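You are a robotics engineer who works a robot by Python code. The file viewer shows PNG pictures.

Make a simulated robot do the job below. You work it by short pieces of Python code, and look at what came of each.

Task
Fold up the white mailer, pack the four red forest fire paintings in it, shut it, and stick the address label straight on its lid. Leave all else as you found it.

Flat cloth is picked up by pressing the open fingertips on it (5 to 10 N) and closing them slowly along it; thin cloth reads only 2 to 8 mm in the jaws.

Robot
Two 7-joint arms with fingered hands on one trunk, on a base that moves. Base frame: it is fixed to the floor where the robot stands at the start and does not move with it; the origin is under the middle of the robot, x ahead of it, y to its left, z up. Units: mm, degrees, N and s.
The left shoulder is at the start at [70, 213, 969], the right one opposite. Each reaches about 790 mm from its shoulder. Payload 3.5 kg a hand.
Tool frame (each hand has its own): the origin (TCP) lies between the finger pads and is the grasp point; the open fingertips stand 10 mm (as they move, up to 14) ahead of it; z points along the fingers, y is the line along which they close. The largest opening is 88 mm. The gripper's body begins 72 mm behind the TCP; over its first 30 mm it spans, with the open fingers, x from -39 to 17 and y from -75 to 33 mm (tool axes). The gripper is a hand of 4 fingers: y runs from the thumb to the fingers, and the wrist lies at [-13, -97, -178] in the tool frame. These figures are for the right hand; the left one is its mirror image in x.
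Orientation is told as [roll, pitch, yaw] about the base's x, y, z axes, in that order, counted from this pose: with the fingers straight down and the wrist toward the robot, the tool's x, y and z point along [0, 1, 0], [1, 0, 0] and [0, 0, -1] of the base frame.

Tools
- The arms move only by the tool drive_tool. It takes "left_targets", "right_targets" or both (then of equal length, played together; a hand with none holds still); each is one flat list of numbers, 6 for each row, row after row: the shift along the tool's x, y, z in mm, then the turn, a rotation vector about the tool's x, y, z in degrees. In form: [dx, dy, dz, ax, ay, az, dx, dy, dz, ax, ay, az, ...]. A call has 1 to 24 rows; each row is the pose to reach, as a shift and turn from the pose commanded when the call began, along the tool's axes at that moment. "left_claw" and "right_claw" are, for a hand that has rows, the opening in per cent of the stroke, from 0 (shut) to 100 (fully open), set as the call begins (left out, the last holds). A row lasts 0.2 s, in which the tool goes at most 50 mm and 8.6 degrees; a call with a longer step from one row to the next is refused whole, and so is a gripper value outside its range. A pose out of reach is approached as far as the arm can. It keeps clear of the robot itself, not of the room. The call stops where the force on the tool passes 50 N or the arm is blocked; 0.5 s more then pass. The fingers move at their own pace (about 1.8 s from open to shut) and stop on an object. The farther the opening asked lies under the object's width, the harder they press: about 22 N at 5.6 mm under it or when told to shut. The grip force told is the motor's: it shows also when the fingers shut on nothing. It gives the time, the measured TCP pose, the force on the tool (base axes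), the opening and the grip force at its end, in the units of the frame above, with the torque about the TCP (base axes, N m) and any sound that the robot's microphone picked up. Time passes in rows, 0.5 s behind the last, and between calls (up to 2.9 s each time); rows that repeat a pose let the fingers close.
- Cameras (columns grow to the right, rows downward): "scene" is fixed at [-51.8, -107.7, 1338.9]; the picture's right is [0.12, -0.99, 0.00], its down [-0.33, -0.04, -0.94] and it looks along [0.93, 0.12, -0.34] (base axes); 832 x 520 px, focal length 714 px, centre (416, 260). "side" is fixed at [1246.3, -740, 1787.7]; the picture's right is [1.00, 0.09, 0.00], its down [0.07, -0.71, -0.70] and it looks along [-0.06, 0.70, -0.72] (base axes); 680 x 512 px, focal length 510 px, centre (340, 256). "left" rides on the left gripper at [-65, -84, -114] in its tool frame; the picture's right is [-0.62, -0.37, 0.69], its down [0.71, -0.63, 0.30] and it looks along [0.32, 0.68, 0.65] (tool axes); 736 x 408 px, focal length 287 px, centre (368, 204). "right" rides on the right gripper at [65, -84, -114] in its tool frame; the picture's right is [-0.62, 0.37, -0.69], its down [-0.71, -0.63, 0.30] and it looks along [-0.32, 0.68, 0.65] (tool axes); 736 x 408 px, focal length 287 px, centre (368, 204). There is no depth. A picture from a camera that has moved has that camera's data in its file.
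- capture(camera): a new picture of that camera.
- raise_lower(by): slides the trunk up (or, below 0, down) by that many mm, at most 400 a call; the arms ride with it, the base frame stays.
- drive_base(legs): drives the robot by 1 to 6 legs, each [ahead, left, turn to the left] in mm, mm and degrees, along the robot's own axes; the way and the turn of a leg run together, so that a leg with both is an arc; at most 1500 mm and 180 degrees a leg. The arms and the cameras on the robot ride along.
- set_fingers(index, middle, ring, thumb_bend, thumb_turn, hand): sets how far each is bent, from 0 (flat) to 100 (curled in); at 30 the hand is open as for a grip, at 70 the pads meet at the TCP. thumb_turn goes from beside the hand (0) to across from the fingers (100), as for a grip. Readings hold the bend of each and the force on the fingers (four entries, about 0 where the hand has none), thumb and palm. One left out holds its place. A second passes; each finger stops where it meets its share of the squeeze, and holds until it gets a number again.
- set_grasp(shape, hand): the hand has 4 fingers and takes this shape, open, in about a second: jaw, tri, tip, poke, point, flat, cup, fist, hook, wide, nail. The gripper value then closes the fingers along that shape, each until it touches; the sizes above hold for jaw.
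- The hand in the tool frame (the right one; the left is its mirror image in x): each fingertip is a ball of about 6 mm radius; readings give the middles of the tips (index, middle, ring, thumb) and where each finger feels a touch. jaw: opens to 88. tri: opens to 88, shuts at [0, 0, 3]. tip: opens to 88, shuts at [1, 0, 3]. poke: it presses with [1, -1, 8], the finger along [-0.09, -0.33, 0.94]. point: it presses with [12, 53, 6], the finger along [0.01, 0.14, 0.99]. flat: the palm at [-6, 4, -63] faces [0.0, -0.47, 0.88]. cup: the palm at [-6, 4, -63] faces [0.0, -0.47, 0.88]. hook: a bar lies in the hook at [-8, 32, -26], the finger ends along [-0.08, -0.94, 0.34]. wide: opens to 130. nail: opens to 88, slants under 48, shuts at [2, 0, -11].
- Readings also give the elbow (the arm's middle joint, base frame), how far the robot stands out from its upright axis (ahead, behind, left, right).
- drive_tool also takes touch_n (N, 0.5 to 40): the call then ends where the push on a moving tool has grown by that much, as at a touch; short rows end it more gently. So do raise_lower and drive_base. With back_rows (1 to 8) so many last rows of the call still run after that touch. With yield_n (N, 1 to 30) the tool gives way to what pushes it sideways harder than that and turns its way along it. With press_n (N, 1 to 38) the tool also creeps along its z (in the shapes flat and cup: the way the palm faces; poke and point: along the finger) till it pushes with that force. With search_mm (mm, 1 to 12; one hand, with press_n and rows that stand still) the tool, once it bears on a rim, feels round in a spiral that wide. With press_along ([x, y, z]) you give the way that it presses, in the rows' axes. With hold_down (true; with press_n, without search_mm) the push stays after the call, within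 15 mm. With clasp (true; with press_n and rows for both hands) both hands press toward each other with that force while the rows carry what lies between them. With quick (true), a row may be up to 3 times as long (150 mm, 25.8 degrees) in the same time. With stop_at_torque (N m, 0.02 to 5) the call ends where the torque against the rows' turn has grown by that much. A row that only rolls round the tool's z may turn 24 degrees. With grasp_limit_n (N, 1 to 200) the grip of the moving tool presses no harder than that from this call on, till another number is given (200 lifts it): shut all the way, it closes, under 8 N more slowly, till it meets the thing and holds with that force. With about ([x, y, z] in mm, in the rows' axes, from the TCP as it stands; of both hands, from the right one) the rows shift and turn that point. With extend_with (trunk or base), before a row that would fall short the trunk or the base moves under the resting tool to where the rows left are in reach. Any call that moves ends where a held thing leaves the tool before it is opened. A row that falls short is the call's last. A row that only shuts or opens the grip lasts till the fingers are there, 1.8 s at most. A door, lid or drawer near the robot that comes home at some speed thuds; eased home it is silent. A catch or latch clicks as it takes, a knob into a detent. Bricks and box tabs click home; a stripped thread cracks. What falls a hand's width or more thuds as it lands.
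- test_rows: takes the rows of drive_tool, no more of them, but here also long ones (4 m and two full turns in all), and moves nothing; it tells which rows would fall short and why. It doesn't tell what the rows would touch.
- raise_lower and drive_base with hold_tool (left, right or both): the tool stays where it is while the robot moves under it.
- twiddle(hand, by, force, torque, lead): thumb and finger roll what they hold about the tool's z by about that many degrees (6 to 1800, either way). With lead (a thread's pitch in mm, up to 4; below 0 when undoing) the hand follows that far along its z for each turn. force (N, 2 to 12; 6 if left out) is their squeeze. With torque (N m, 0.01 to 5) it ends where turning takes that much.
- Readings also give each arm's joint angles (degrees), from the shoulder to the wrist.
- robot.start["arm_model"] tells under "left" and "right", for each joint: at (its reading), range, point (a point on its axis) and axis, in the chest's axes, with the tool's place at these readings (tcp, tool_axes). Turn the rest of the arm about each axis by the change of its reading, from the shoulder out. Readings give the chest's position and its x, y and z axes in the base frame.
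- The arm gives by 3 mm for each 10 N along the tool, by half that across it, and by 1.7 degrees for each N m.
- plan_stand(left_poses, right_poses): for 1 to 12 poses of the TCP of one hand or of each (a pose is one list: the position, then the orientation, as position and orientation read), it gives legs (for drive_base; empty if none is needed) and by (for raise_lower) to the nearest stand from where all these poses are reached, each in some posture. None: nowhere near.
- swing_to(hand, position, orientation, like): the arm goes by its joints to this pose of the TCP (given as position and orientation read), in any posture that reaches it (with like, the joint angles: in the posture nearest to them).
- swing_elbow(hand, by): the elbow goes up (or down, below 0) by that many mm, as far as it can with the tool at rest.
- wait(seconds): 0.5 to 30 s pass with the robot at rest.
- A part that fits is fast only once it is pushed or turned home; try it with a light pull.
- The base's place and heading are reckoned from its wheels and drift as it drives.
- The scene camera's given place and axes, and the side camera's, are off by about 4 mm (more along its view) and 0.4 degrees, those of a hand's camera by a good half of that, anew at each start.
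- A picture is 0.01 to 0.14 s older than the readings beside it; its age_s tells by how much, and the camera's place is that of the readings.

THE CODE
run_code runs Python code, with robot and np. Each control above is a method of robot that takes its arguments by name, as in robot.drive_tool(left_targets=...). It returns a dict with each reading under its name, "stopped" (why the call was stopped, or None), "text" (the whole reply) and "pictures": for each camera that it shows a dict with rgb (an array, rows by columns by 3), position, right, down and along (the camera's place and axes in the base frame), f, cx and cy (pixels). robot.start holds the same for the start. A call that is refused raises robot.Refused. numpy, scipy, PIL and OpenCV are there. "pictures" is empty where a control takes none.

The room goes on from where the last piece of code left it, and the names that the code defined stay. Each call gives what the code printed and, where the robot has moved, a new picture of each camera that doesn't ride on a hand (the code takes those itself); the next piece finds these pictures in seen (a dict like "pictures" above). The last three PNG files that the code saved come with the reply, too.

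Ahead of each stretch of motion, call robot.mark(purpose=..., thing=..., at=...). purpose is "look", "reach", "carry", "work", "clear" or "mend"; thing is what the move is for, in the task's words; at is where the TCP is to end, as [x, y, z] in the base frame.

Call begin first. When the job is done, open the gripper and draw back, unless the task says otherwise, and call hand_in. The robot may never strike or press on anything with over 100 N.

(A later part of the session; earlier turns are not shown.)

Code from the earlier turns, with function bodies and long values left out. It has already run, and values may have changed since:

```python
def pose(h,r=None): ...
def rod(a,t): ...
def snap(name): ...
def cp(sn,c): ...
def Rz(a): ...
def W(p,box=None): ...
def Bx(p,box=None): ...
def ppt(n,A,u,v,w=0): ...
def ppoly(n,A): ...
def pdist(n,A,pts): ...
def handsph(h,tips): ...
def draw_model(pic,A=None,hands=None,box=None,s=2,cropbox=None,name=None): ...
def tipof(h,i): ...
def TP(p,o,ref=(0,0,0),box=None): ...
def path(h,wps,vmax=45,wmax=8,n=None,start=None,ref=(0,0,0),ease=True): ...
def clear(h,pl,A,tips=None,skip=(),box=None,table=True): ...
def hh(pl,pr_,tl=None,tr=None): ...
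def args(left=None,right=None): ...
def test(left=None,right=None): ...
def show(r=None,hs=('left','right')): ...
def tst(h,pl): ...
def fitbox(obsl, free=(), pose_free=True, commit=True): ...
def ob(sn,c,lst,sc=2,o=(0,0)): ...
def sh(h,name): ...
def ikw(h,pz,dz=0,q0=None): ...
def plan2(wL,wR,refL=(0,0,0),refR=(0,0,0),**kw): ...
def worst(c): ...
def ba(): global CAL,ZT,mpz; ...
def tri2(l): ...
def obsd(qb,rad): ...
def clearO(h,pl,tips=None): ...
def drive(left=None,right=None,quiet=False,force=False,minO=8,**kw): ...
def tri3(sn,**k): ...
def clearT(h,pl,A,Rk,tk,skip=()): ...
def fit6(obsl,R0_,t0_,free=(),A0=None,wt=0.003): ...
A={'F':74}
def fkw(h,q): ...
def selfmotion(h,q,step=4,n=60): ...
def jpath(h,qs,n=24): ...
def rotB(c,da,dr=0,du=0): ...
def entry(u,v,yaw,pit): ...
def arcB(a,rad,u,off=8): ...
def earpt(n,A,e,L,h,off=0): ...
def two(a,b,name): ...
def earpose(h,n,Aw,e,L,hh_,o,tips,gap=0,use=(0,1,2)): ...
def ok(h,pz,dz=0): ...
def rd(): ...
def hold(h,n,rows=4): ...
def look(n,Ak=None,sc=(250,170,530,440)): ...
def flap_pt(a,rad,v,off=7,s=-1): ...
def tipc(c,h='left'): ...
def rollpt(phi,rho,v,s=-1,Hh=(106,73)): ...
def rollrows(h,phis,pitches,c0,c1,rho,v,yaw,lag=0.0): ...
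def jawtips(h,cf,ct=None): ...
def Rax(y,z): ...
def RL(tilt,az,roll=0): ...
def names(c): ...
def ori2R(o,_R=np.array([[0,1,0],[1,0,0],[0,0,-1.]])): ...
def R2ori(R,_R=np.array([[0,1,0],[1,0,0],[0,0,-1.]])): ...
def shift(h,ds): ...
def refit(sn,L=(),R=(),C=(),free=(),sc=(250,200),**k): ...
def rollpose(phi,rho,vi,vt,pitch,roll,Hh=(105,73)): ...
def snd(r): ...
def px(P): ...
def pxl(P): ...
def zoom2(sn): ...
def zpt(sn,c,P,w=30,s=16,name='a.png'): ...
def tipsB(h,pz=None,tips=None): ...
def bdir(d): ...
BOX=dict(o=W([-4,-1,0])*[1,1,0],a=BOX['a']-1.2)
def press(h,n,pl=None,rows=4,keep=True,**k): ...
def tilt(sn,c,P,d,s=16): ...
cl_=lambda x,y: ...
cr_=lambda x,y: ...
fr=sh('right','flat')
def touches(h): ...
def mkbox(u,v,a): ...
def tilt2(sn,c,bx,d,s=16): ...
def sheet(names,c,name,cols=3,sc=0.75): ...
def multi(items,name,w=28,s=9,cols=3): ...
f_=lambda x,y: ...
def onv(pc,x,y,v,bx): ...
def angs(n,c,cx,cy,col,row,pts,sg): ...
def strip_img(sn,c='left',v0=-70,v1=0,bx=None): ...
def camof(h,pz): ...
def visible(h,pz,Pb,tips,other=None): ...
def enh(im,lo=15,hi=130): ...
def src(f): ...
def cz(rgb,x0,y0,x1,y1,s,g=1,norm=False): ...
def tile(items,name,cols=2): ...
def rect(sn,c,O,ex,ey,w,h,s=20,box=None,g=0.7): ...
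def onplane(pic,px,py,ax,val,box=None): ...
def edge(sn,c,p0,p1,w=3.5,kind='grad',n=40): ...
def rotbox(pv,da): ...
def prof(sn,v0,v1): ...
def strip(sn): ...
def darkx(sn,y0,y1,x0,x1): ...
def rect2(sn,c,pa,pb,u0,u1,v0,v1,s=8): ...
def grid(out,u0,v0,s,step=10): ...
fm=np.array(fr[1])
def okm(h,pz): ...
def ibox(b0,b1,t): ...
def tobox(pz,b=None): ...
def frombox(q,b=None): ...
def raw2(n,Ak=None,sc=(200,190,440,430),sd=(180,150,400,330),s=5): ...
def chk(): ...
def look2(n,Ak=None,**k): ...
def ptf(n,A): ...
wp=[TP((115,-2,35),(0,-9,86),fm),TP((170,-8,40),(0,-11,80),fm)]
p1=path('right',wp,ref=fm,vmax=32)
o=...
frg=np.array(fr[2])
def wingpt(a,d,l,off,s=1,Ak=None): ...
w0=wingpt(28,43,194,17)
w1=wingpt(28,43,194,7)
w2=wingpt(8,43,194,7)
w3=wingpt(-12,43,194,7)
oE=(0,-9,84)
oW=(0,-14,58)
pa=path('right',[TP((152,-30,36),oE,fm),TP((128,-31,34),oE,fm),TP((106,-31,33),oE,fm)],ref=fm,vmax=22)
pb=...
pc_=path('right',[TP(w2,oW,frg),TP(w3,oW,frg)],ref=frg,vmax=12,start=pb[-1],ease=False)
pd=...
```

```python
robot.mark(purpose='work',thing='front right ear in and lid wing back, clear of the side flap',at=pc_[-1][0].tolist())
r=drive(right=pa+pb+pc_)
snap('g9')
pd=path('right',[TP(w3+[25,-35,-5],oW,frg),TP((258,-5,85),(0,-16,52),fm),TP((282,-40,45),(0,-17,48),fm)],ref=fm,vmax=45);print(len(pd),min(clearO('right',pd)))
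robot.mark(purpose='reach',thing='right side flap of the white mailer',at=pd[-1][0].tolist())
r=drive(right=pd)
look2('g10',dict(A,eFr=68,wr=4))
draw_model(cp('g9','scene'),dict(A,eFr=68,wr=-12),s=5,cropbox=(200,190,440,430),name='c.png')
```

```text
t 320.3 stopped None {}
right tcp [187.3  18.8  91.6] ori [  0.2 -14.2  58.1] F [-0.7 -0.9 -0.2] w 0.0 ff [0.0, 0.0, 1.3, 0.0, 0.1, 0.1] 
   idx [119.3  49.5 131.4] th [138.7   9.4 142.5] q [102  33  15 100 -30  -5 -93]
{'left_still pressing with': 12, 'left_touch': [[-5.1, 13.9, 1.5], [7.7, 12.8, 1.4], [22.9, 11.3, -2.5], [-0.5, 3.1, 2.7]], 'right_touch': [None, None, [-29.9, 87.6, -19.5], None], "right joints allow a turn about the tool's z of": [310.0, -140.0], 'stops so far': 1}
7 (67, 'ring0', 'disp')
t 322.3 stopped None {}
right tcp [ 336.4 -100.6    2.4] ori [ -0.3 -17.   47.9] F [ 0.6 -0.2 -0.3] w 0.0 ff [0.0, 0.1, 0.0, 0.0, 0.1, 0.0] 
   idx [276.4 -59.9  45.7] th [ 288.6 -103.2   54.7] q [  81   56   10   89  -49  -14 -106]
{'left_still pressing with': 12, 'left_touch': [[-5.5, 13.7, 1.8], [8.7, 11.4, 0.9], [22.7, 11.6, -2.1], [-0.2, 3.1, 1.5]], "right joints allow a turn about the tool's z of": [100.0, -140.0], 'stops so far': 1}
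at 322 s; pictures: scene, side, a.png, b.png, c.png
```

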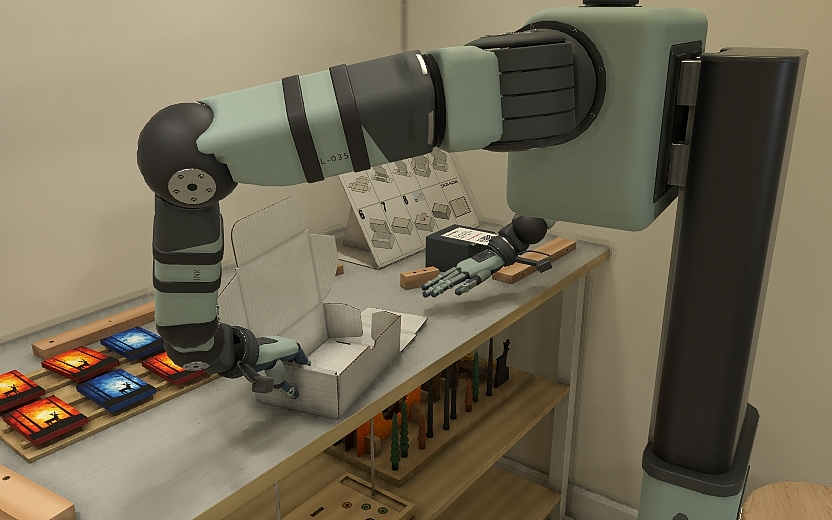

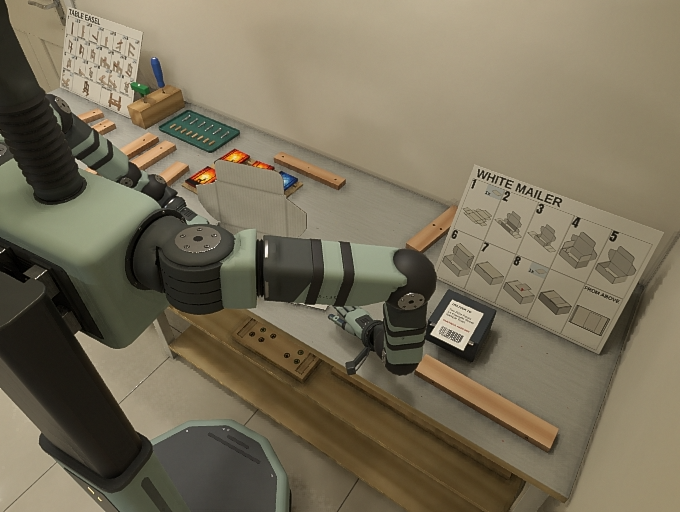

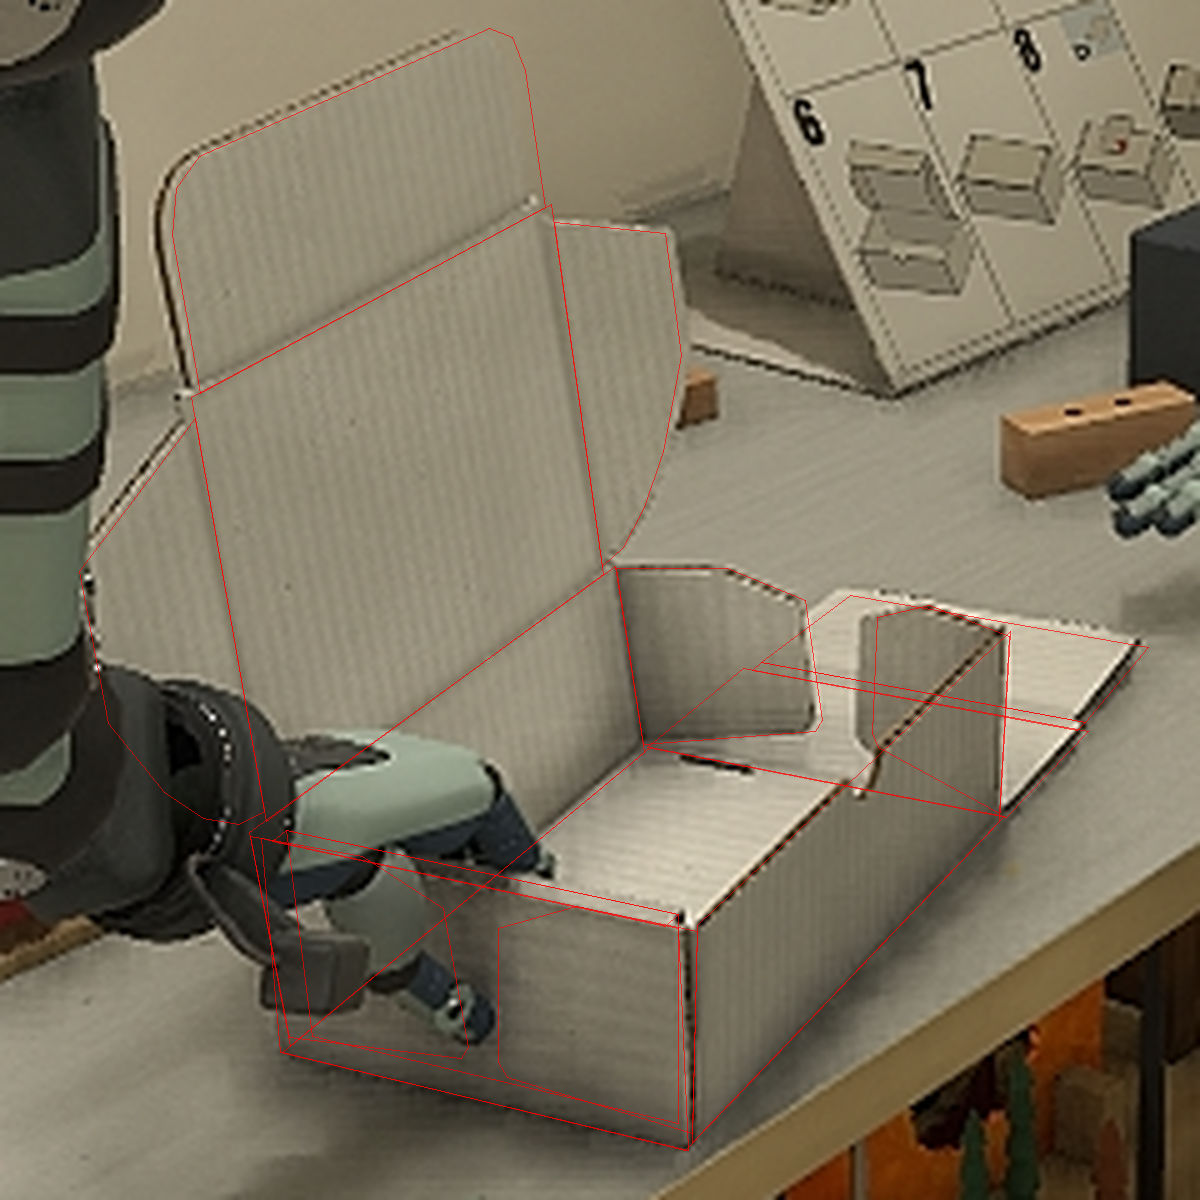

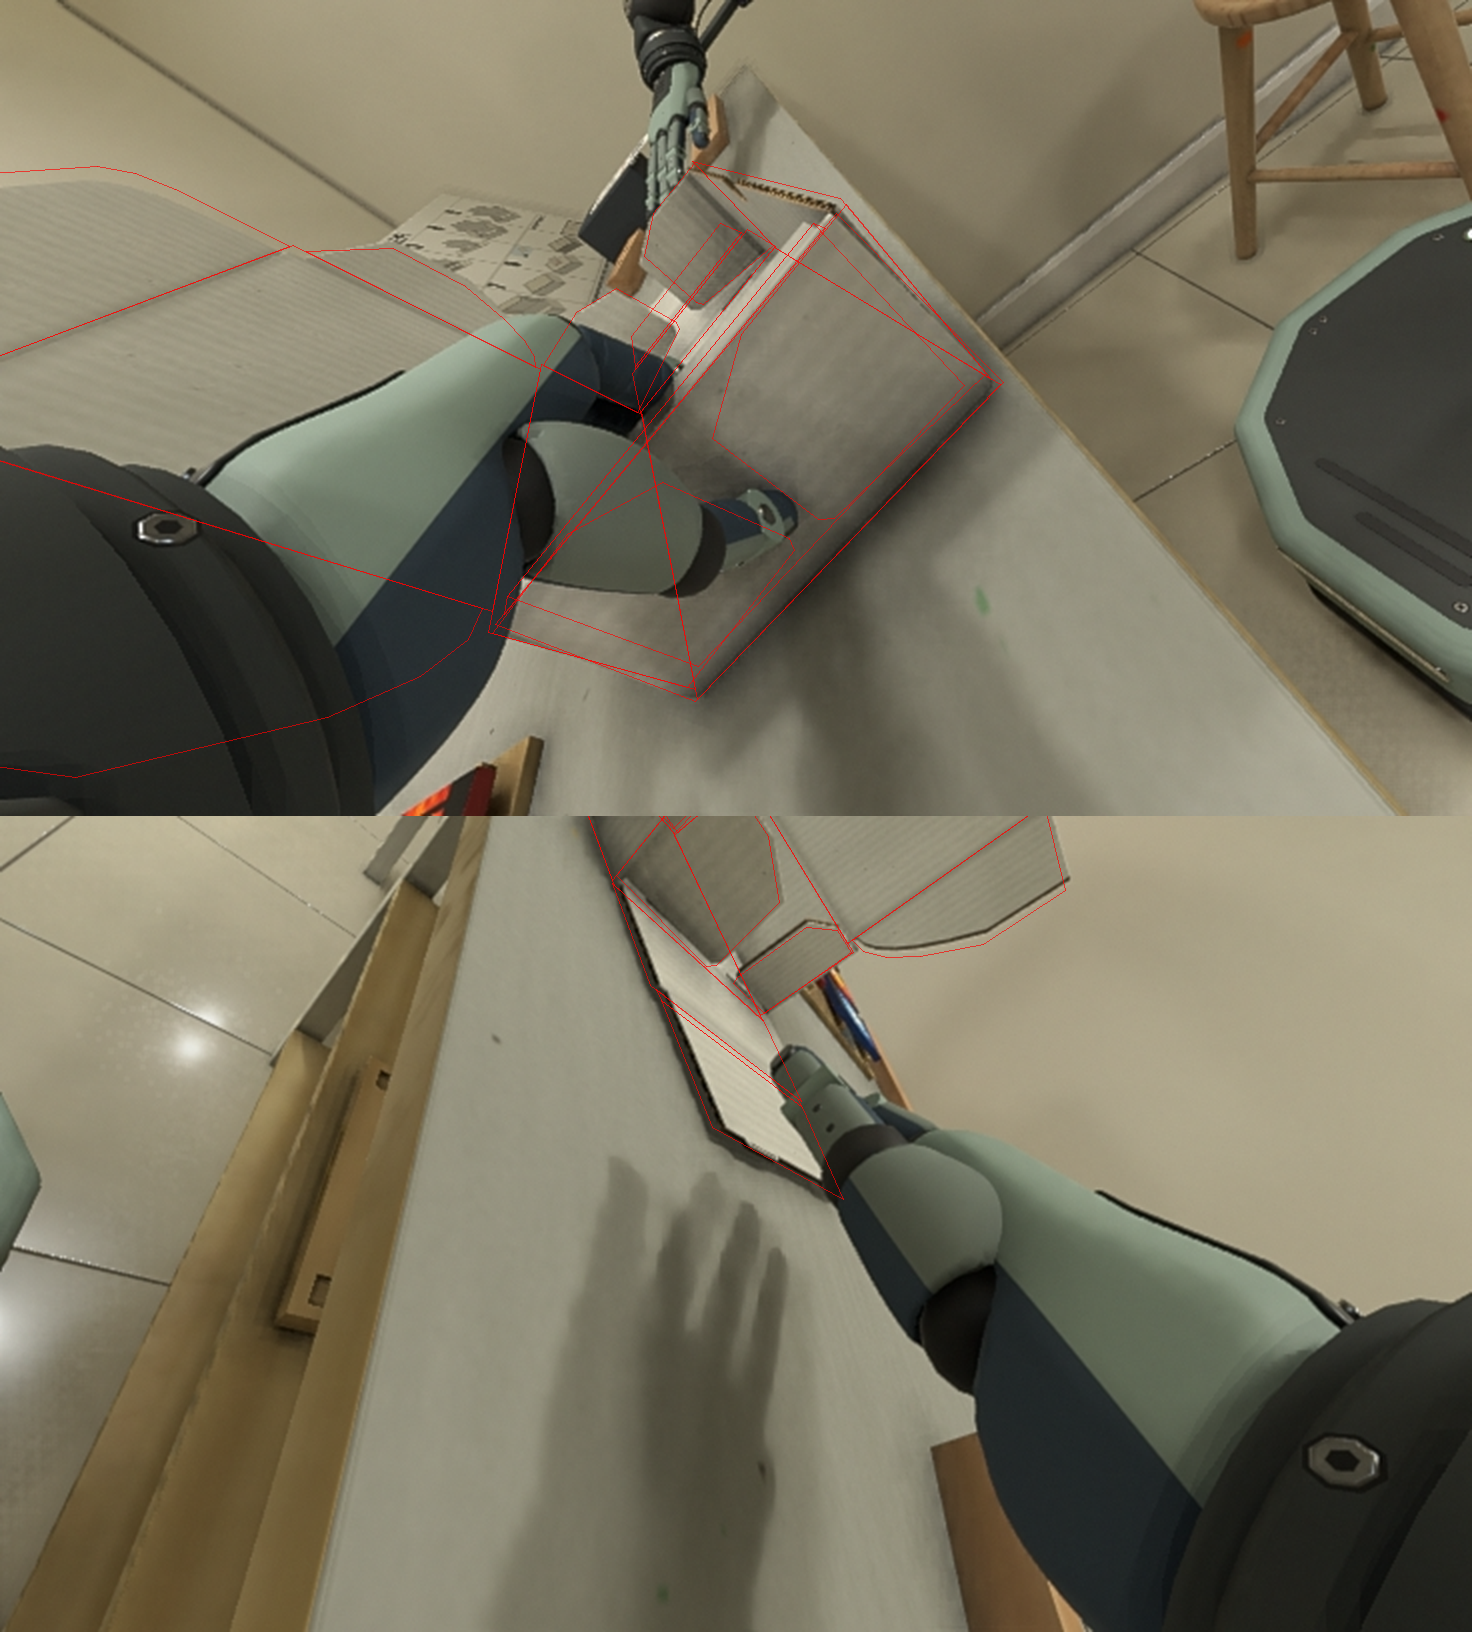

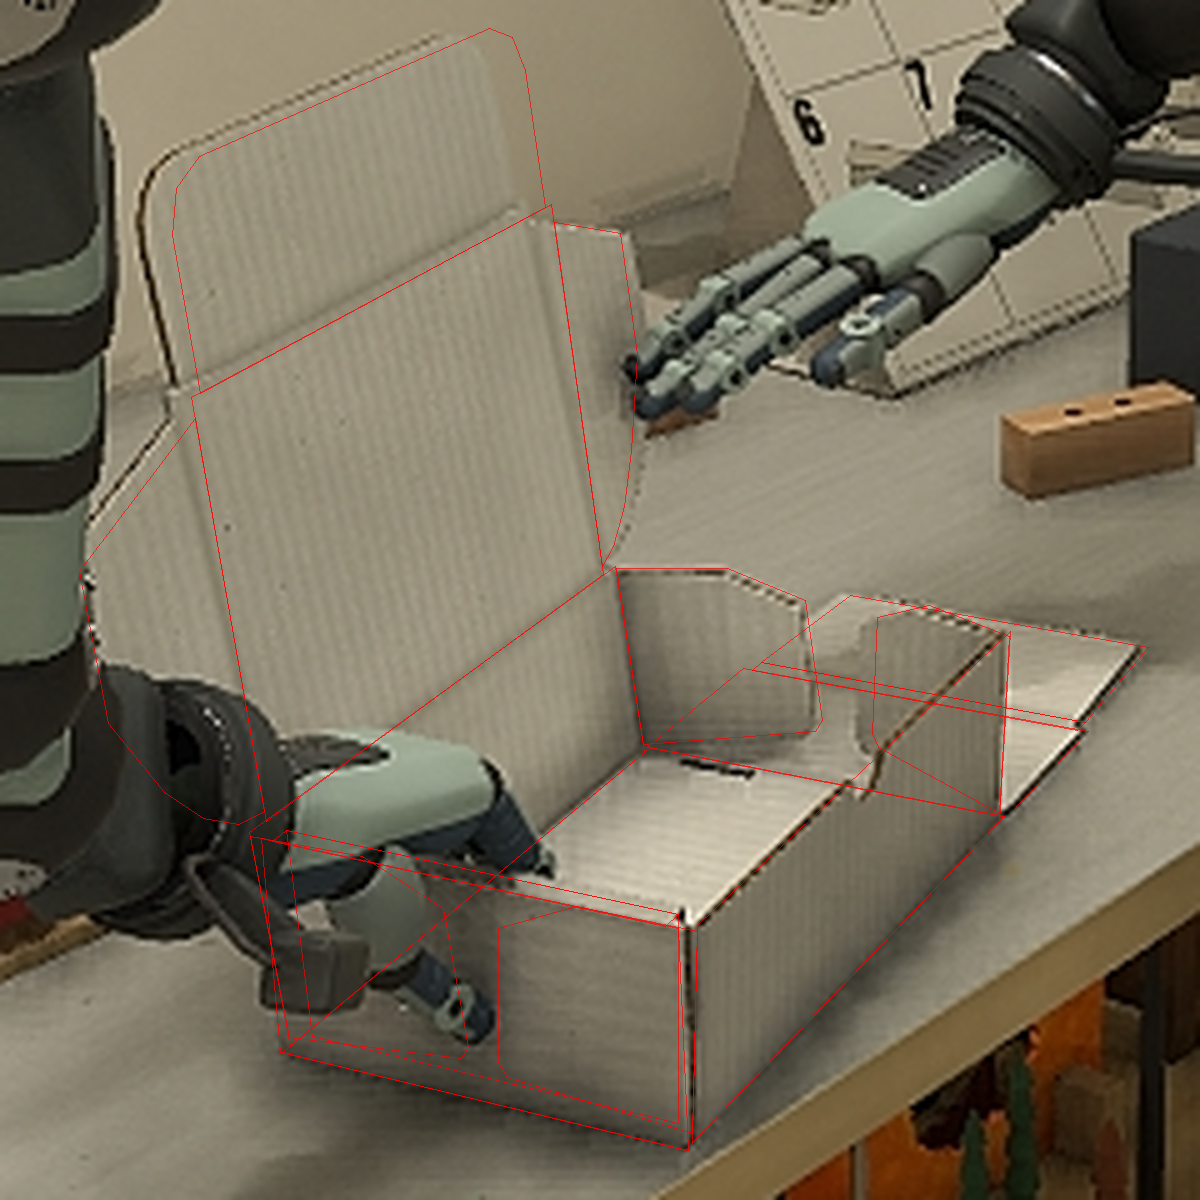

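```python
A.update(eFr=70,wr=8)
o=ob('g10','scene',[('ol',-109,68,280,1056),('ol',-109,-68,693,1147),('ir',252.3,-61,1141,640),('ir',252.3,61,842,591),('lid',-97,266,180,397),('lid',97,266,535,202),('wr',158,238,672,232),('F',-105,-137,690,930),('F',105,-137,1003,628),('B',105,136,610,562),('eBr',168,74,816,720),('eBr',168,118,802,604),('eFr',168,-118,862,618)],5,(200,190))
o+=ob('g10','right',[('ir',252.3,-61,722,311),('wr',158,238,1070,64),('wr',158,194,990,115),('eFr',168,-118,782,86)],2)
fitbox(o,free=('F','B','wr','lid','eFr','eBr','tilt'))
print(ppoly('wr',dict(A,tilt=0)).round(1).tolist())
def rotabout(pz,P,axis,deg):
    Rr=rod(Rz(BOX['a'])@np.array(axis,float),np.radians(deg));c=W(P);return (c+Rr@(pz[0]-c),Rr@pz[1])
pl=[rotabout(pose('left'),(-108,0,0),(0,-1,0),d) for d in(1.2,3.4,5.6,7.2,7.5)]
robot.mark(purpose='work',thing='tip the white mailer so that its right flap lifts',at=pl[-1][0].tolist())
press('left',8,pl);show(hs=('left',))
look2('g11',dict(A,tilt=7))
```

```text
box in BOX0 [-174.1   -5.8    0. ] 9.94 {'F': np.float64(86.8), 'B': np.float64(84.2), 'wr': np.float64(11.9), 'lid': np.float64(-1.9), 'eFr': np.float64(70.5), 'eBr': np.float64(72.0), 'tilt': np.float64(1.0)} res [ 0.2 -1.  -0.4  0.1  0.2 -0.3  0.3 -0.6 -0.4  0.3  0.2 -0.  -0.2 -0.3  0.3 -1.5 -0.5 -0.4  0.9  0.3  0.1  0.3 -0.2 -0.3  0.2 -0.   0.4 -0.  -1.9
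 -0.2 -3.1  0.5 -0.1 -0.2]
[[97.0, 74.4, 72.6], [109.7, 72.0, 75.0], [124.4, 70.2, 84.3], [139.1, 69.1, 99.6], [156.7, 69.4, 128.8], [156.7, 75.3, 172.4], [97.0, 90.7, 192.5]]
t 323.5 stopped None {}
left tcp [-115.1   -1.6   31.4] ori [ -2.4 -25.3 -97. ] F [0.3 1.5 7.5] w 13.1 ff [12.6, 4.4, 2.8, 0.0, 18.1, 0.0] 
   idx [-100.7   -8.3   36.9] th [-114.9   -1.4   30.5] q [  77   43   36   79  -24  -44 -116]
{'left_still pressing with': 8, 'left_touch': [[-5.4, 13.5, 2.8], [9.3, 11.7, 0.1], [22.0, 11.8, -1.8], [0.3, 2.9, 1.4]], "left joints allow a turn about the tool's z of": [120.0, -350.0], 'stops so far': 1}
at 324 s; pictures: scene, side, a.png, c.png, b.png
```

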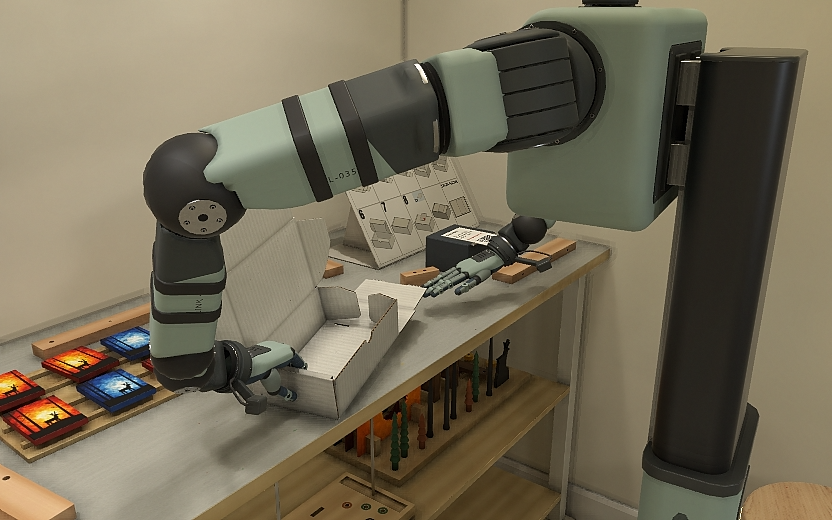

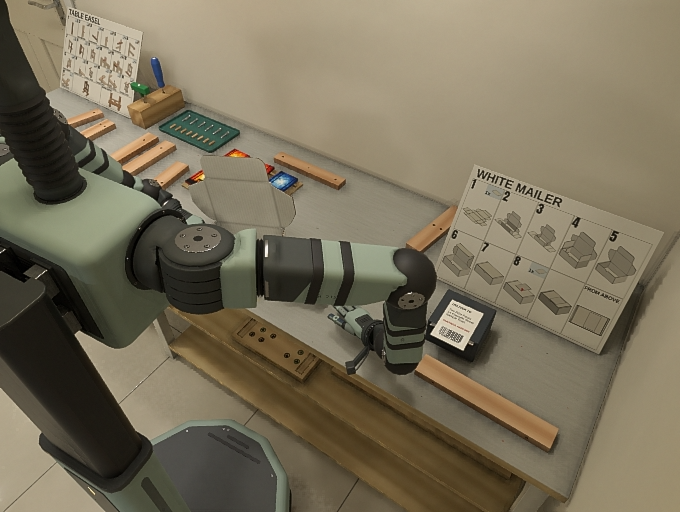

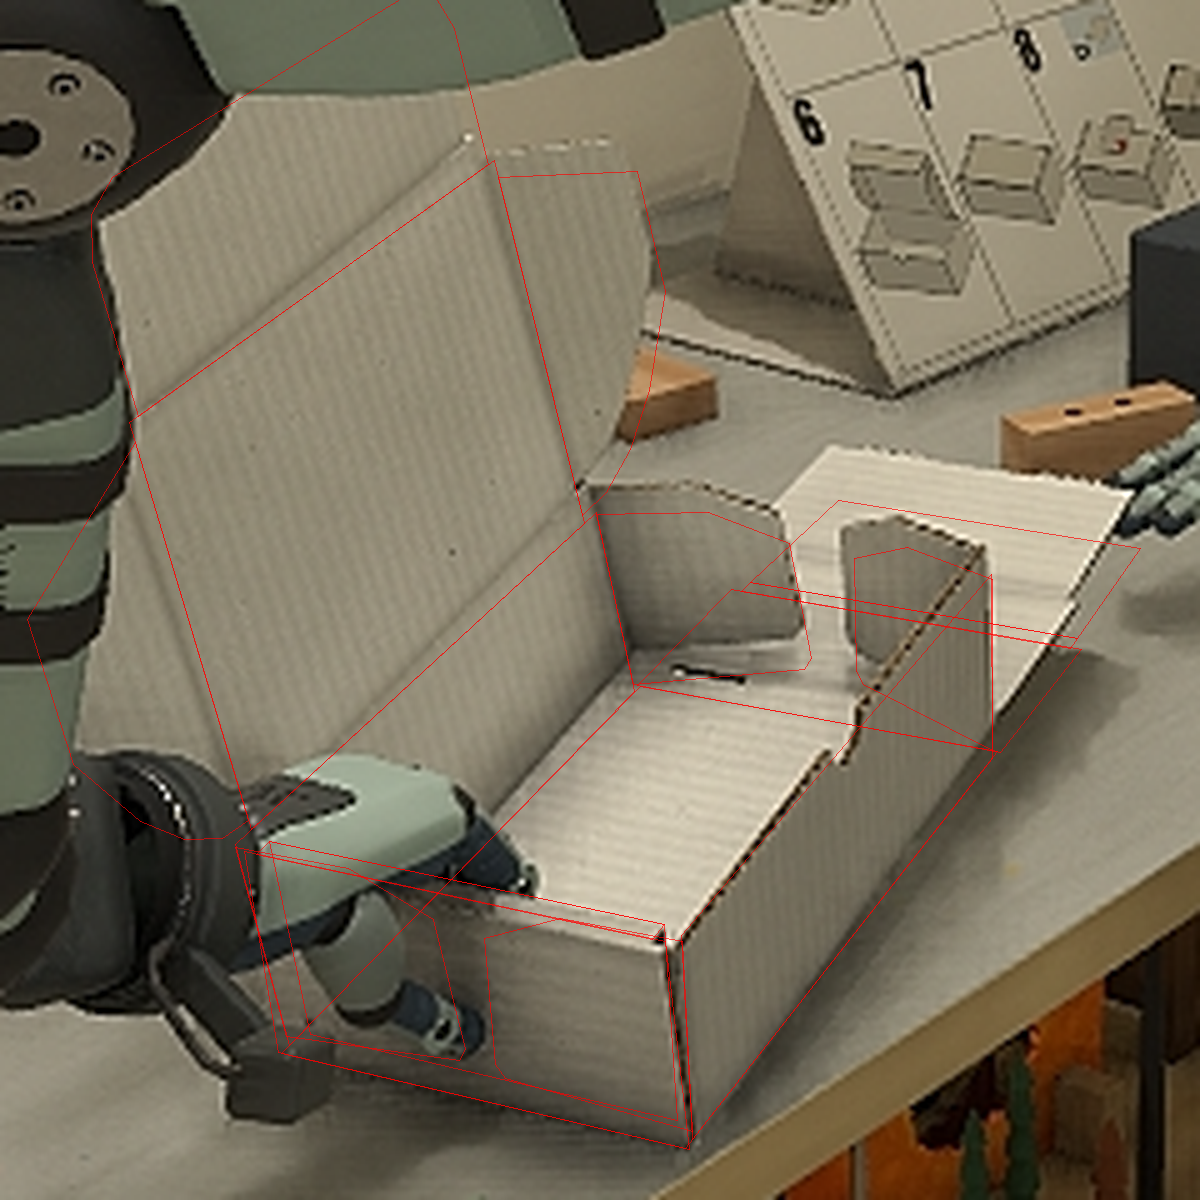

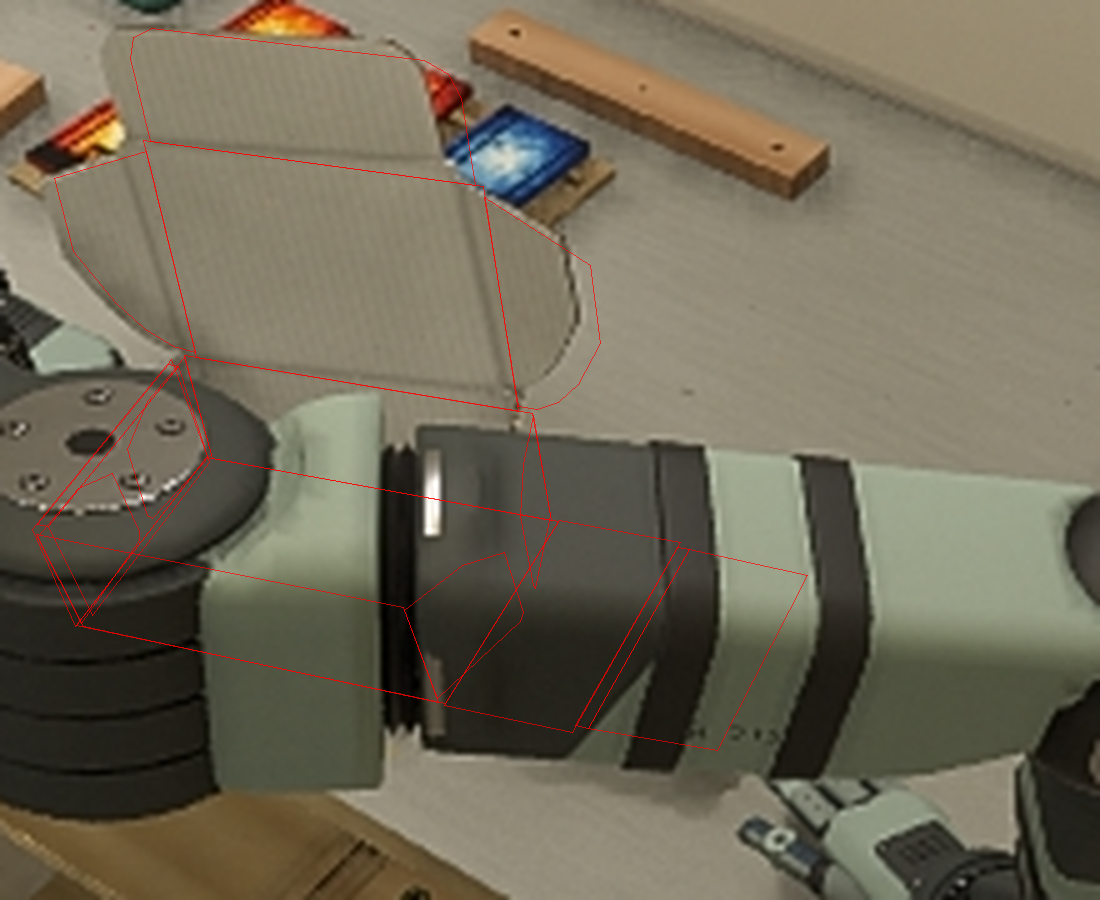

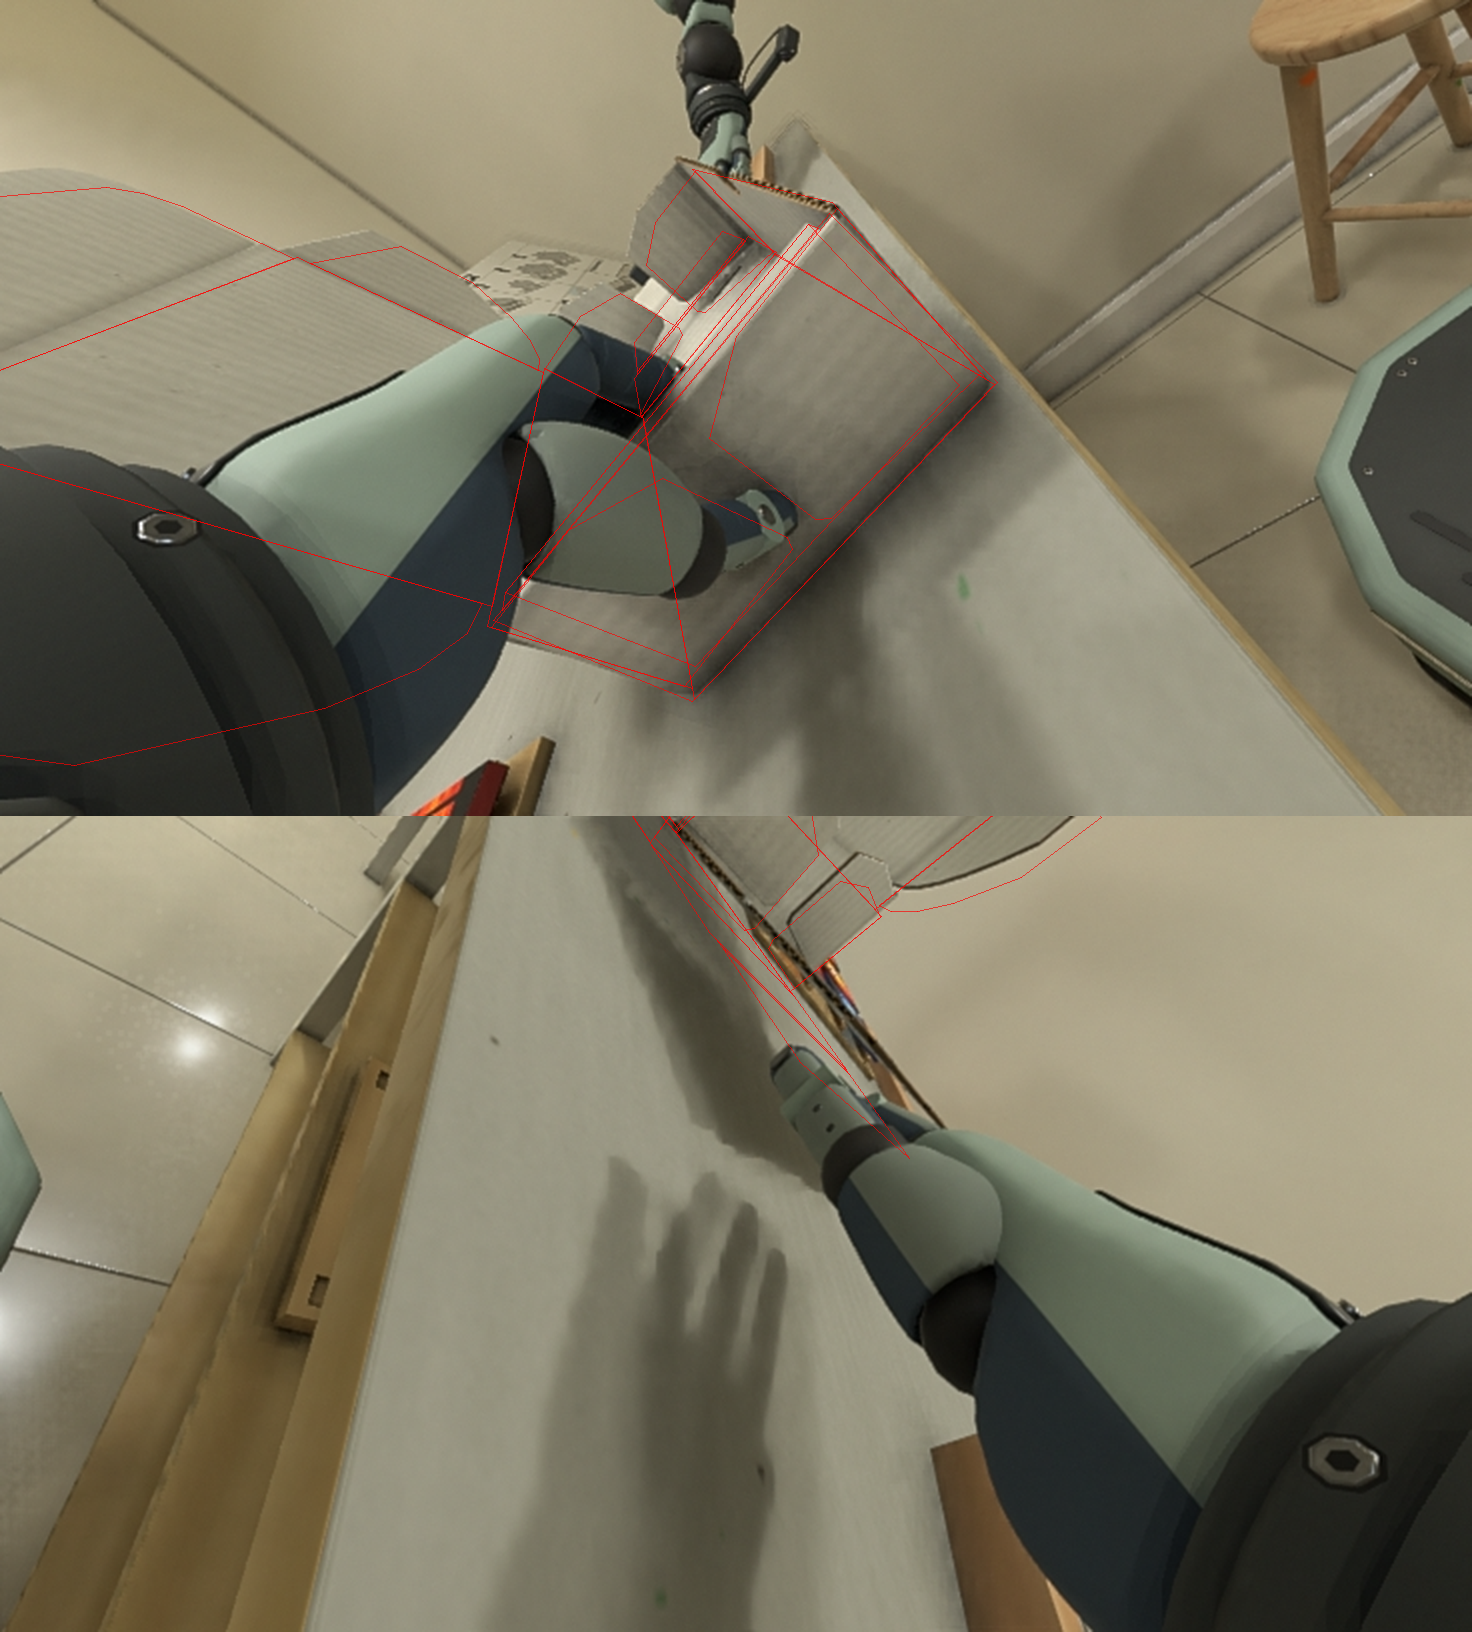

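```python
A['tilt']=10
p1=path('right',[TP((262,-30,22),(0,-18,52),fm),TP((224,-14,13),(0,-19,62),fm)],ref=fm,vmax=26)
print(len(p1),clear('right',p1,A,tips=fr),min(clearO('right',p1)),tst('right',p1))
robot.mark(purpose='reach',thing='right side flap of the white mailer',at=p1[-1][0].tolist())
r=drive(right=p1);print(tipsB('right'))
jl_=sh('left','jaw');thL=np.array(jl_[3]);fL=np.array(jl_[1])
hookP=TP((52,-8.5,5.5),(0,-22,-90),thL)
A0=dict(A,tilt=0);A0['or']=11
print(tipsB('left',hookP,jl_),clear('left',[hookP],A0,tips=jl_,skip=('thT','th')),okm('left',hookP))
p0=tobox(pose('left'))[0]
wp=[TP(p0+[5,0,22],(-1,-21,-95)),TP(p0+[12,-2,66],(0,-19,-93)),TP(p0+[70,-6,80],(0,-19,-91)),TP((75,-9,84),(0,-21,-90)),(hookP[0]+[0,0,26],hookP[1]),hookP]
pl=path('left',wp,vmax=36);print(len(pl),tst('left',pl))
for k,pz in enumerate(pl):
    c=min(1,.1+(0.2*(k+1)+.25)/1.8);t=jawtips('left',c)
    print(k,round(c,2),Bx(pz[0]).round(),clear('left',[pz],dict(A,tilt=4.5),tips=t),hh([pz],[pose('right')],tl=t))
```

```text
4 [(27, 'midT', 'table'), (14, 'midT', 'table'), (8, 'midT', 'table'), (7, 'midT', 'table')] (35, 'ring0', 'disp') every row is in reach
t 324.9 stopped None {}
right tcp [288.3 -59.1 -29.9] ori [  0.1 -19.4  61.8] F [ 0.4 -0.4  0.3] w 0.0 ff [0.0, 0.1, 0.0, 0.0, 0.1, 0.0] 
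   idx [222.  -34.7  16.4] th [244.6 -73.9  24. ] q [  69   43   19   69  -51  -25 -100]
{'left_still pressing with': 8, 'left_touch': [[-4.8, 14.2, 1.8], [9.3, 12.1, -0.3], [22.6, 10.7, -2.9], [-0.2, 2.7, 1.4]], "right joints allow a turn about the tool's z of": [320.0, -140.0], 'stops so far': 1}
[[222.  -34.7  16.4]
 [224.6 -14.7  10.7]
 [238.2  -1.7  16.7]
 [244.6 -73.9  24. ]]
[[144.6 -12.5  42.5]
 [145.9   0.7  41.2]
 [144.7  15.3  44.4]
 [ 52.   -8.5   5.5]] [(-1, 'ring', 'eBr')] ([78, 13, 34, 80, -28, -7, -98], 0, 36)
11 every row is in reach
0 0.35 [-111.   -2.   47.] [(8, 'idxT', 'il')] [(302, 'mid', 'idxT')]
1 0.46 [-107.   -3.   81.] [(10, 'thT', 'tl')] [(300, 'midT', 'idxT')]
2 0.57 [-97.  -4. 101.] [(15, 'thT', 'tl')] [(292, 'idxT', 'idxT')]
3 0.68 [-64.  -7. 110.] [(19, 'thT', 'il')] [(260, 'idxT', 'idxT')]
4 0.79 [-31.  -8. 111.] [(38, 'thT', 'il')] [(227, 'idxT', 'idxT')]
5 0.91 [  3.  -9. 107.] [(44, 'ring0', 'lid')] [(193, 'idxT', 'idxT')]
6 1 [35. -9. 99.] [(38, 'idxT', 'eFr')] [(159, 'idxT', 'idxT')]
7 1 [64. -9. 89.] [(19, 'idxT', 'eFr')] [(130, 'idxT', 'idxT')]
8 1 [88. -8. 73.] [(14, 'idxT', 'eFr')] [(102, 'idxT', 'idxT')]
9 1 [98. -8. 44.] [(1, 'idx', 'eFr')] [(78, 'idxT', 'idxT')]
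10 1 [98. -8. 26.] [(-8, 'idx', 'eFr')] [(71, 'idxT', 'idxT')]
at 325 s; pictures: scene, side
```

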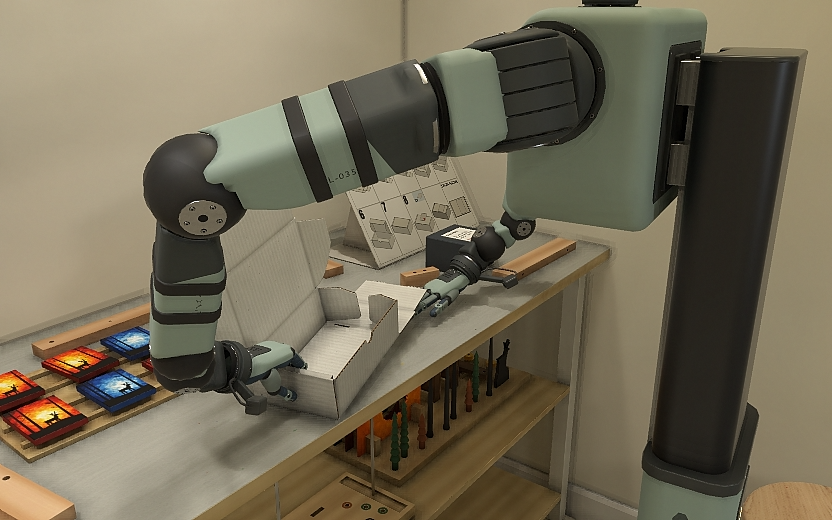

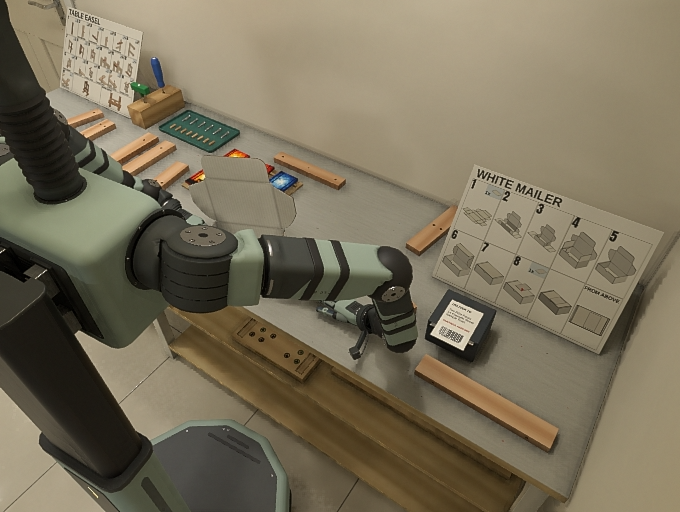

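```python
pl=[rotabout(pose('left'),(-108,0,0),(0,-1,0),-d) for d in(1.5,4.5,7.5,9.5,10)]
robot.mark(purpose='work',thing='set the white mailer back down',at=pl[-1][0].tolist())
press('left',6,pl,keep=False);show()
A0=dict(A,tilt=0.5);A0['or']=9
look2('g12',A0)
```

```text
t 326.1 stopped None {}
left tcp [-112.1   -1.8   32.6] ori [ -3.6 -15.7 -96.6] F [-0.8  1.1  7.1] w 13.5 ff [11.7, 3.7, 1.6, 0.0, 18.3, 0.0] 
   idx [-97.   -8.5  35.6] th [-112.    -1.6   31.7] q [  86   40   30   86  -16  -34 -116]
right tcp [288.3 -59.1 -30. ] ori [  0.1 -19.4  61.7] F [0.3 0.4 0. ] w 0.0 ff [0.4, 0.1, 0.0, 0.0, 0.1, 0.0] 
   idx [222.  -34.6  16.3] th [244.6 -73.9  23.9] q [  69   43   19   69  -51  -25 -100]
{'left_touch': [[-5.5, 13.4, 0.8], [8.4, 11.6, 0.5], [21.2, 10.4, -2.7], [-0.9, 1.5, 2.1]], 'right_touch': [[10.9, 55.7, -53.2], None, None, None], "left joints allow a turn about the tool's z of": [120.0, -340.0], 'stops so far': 1}
at 326 s; pictures: scene, side, a.png, c.png, b.png
```

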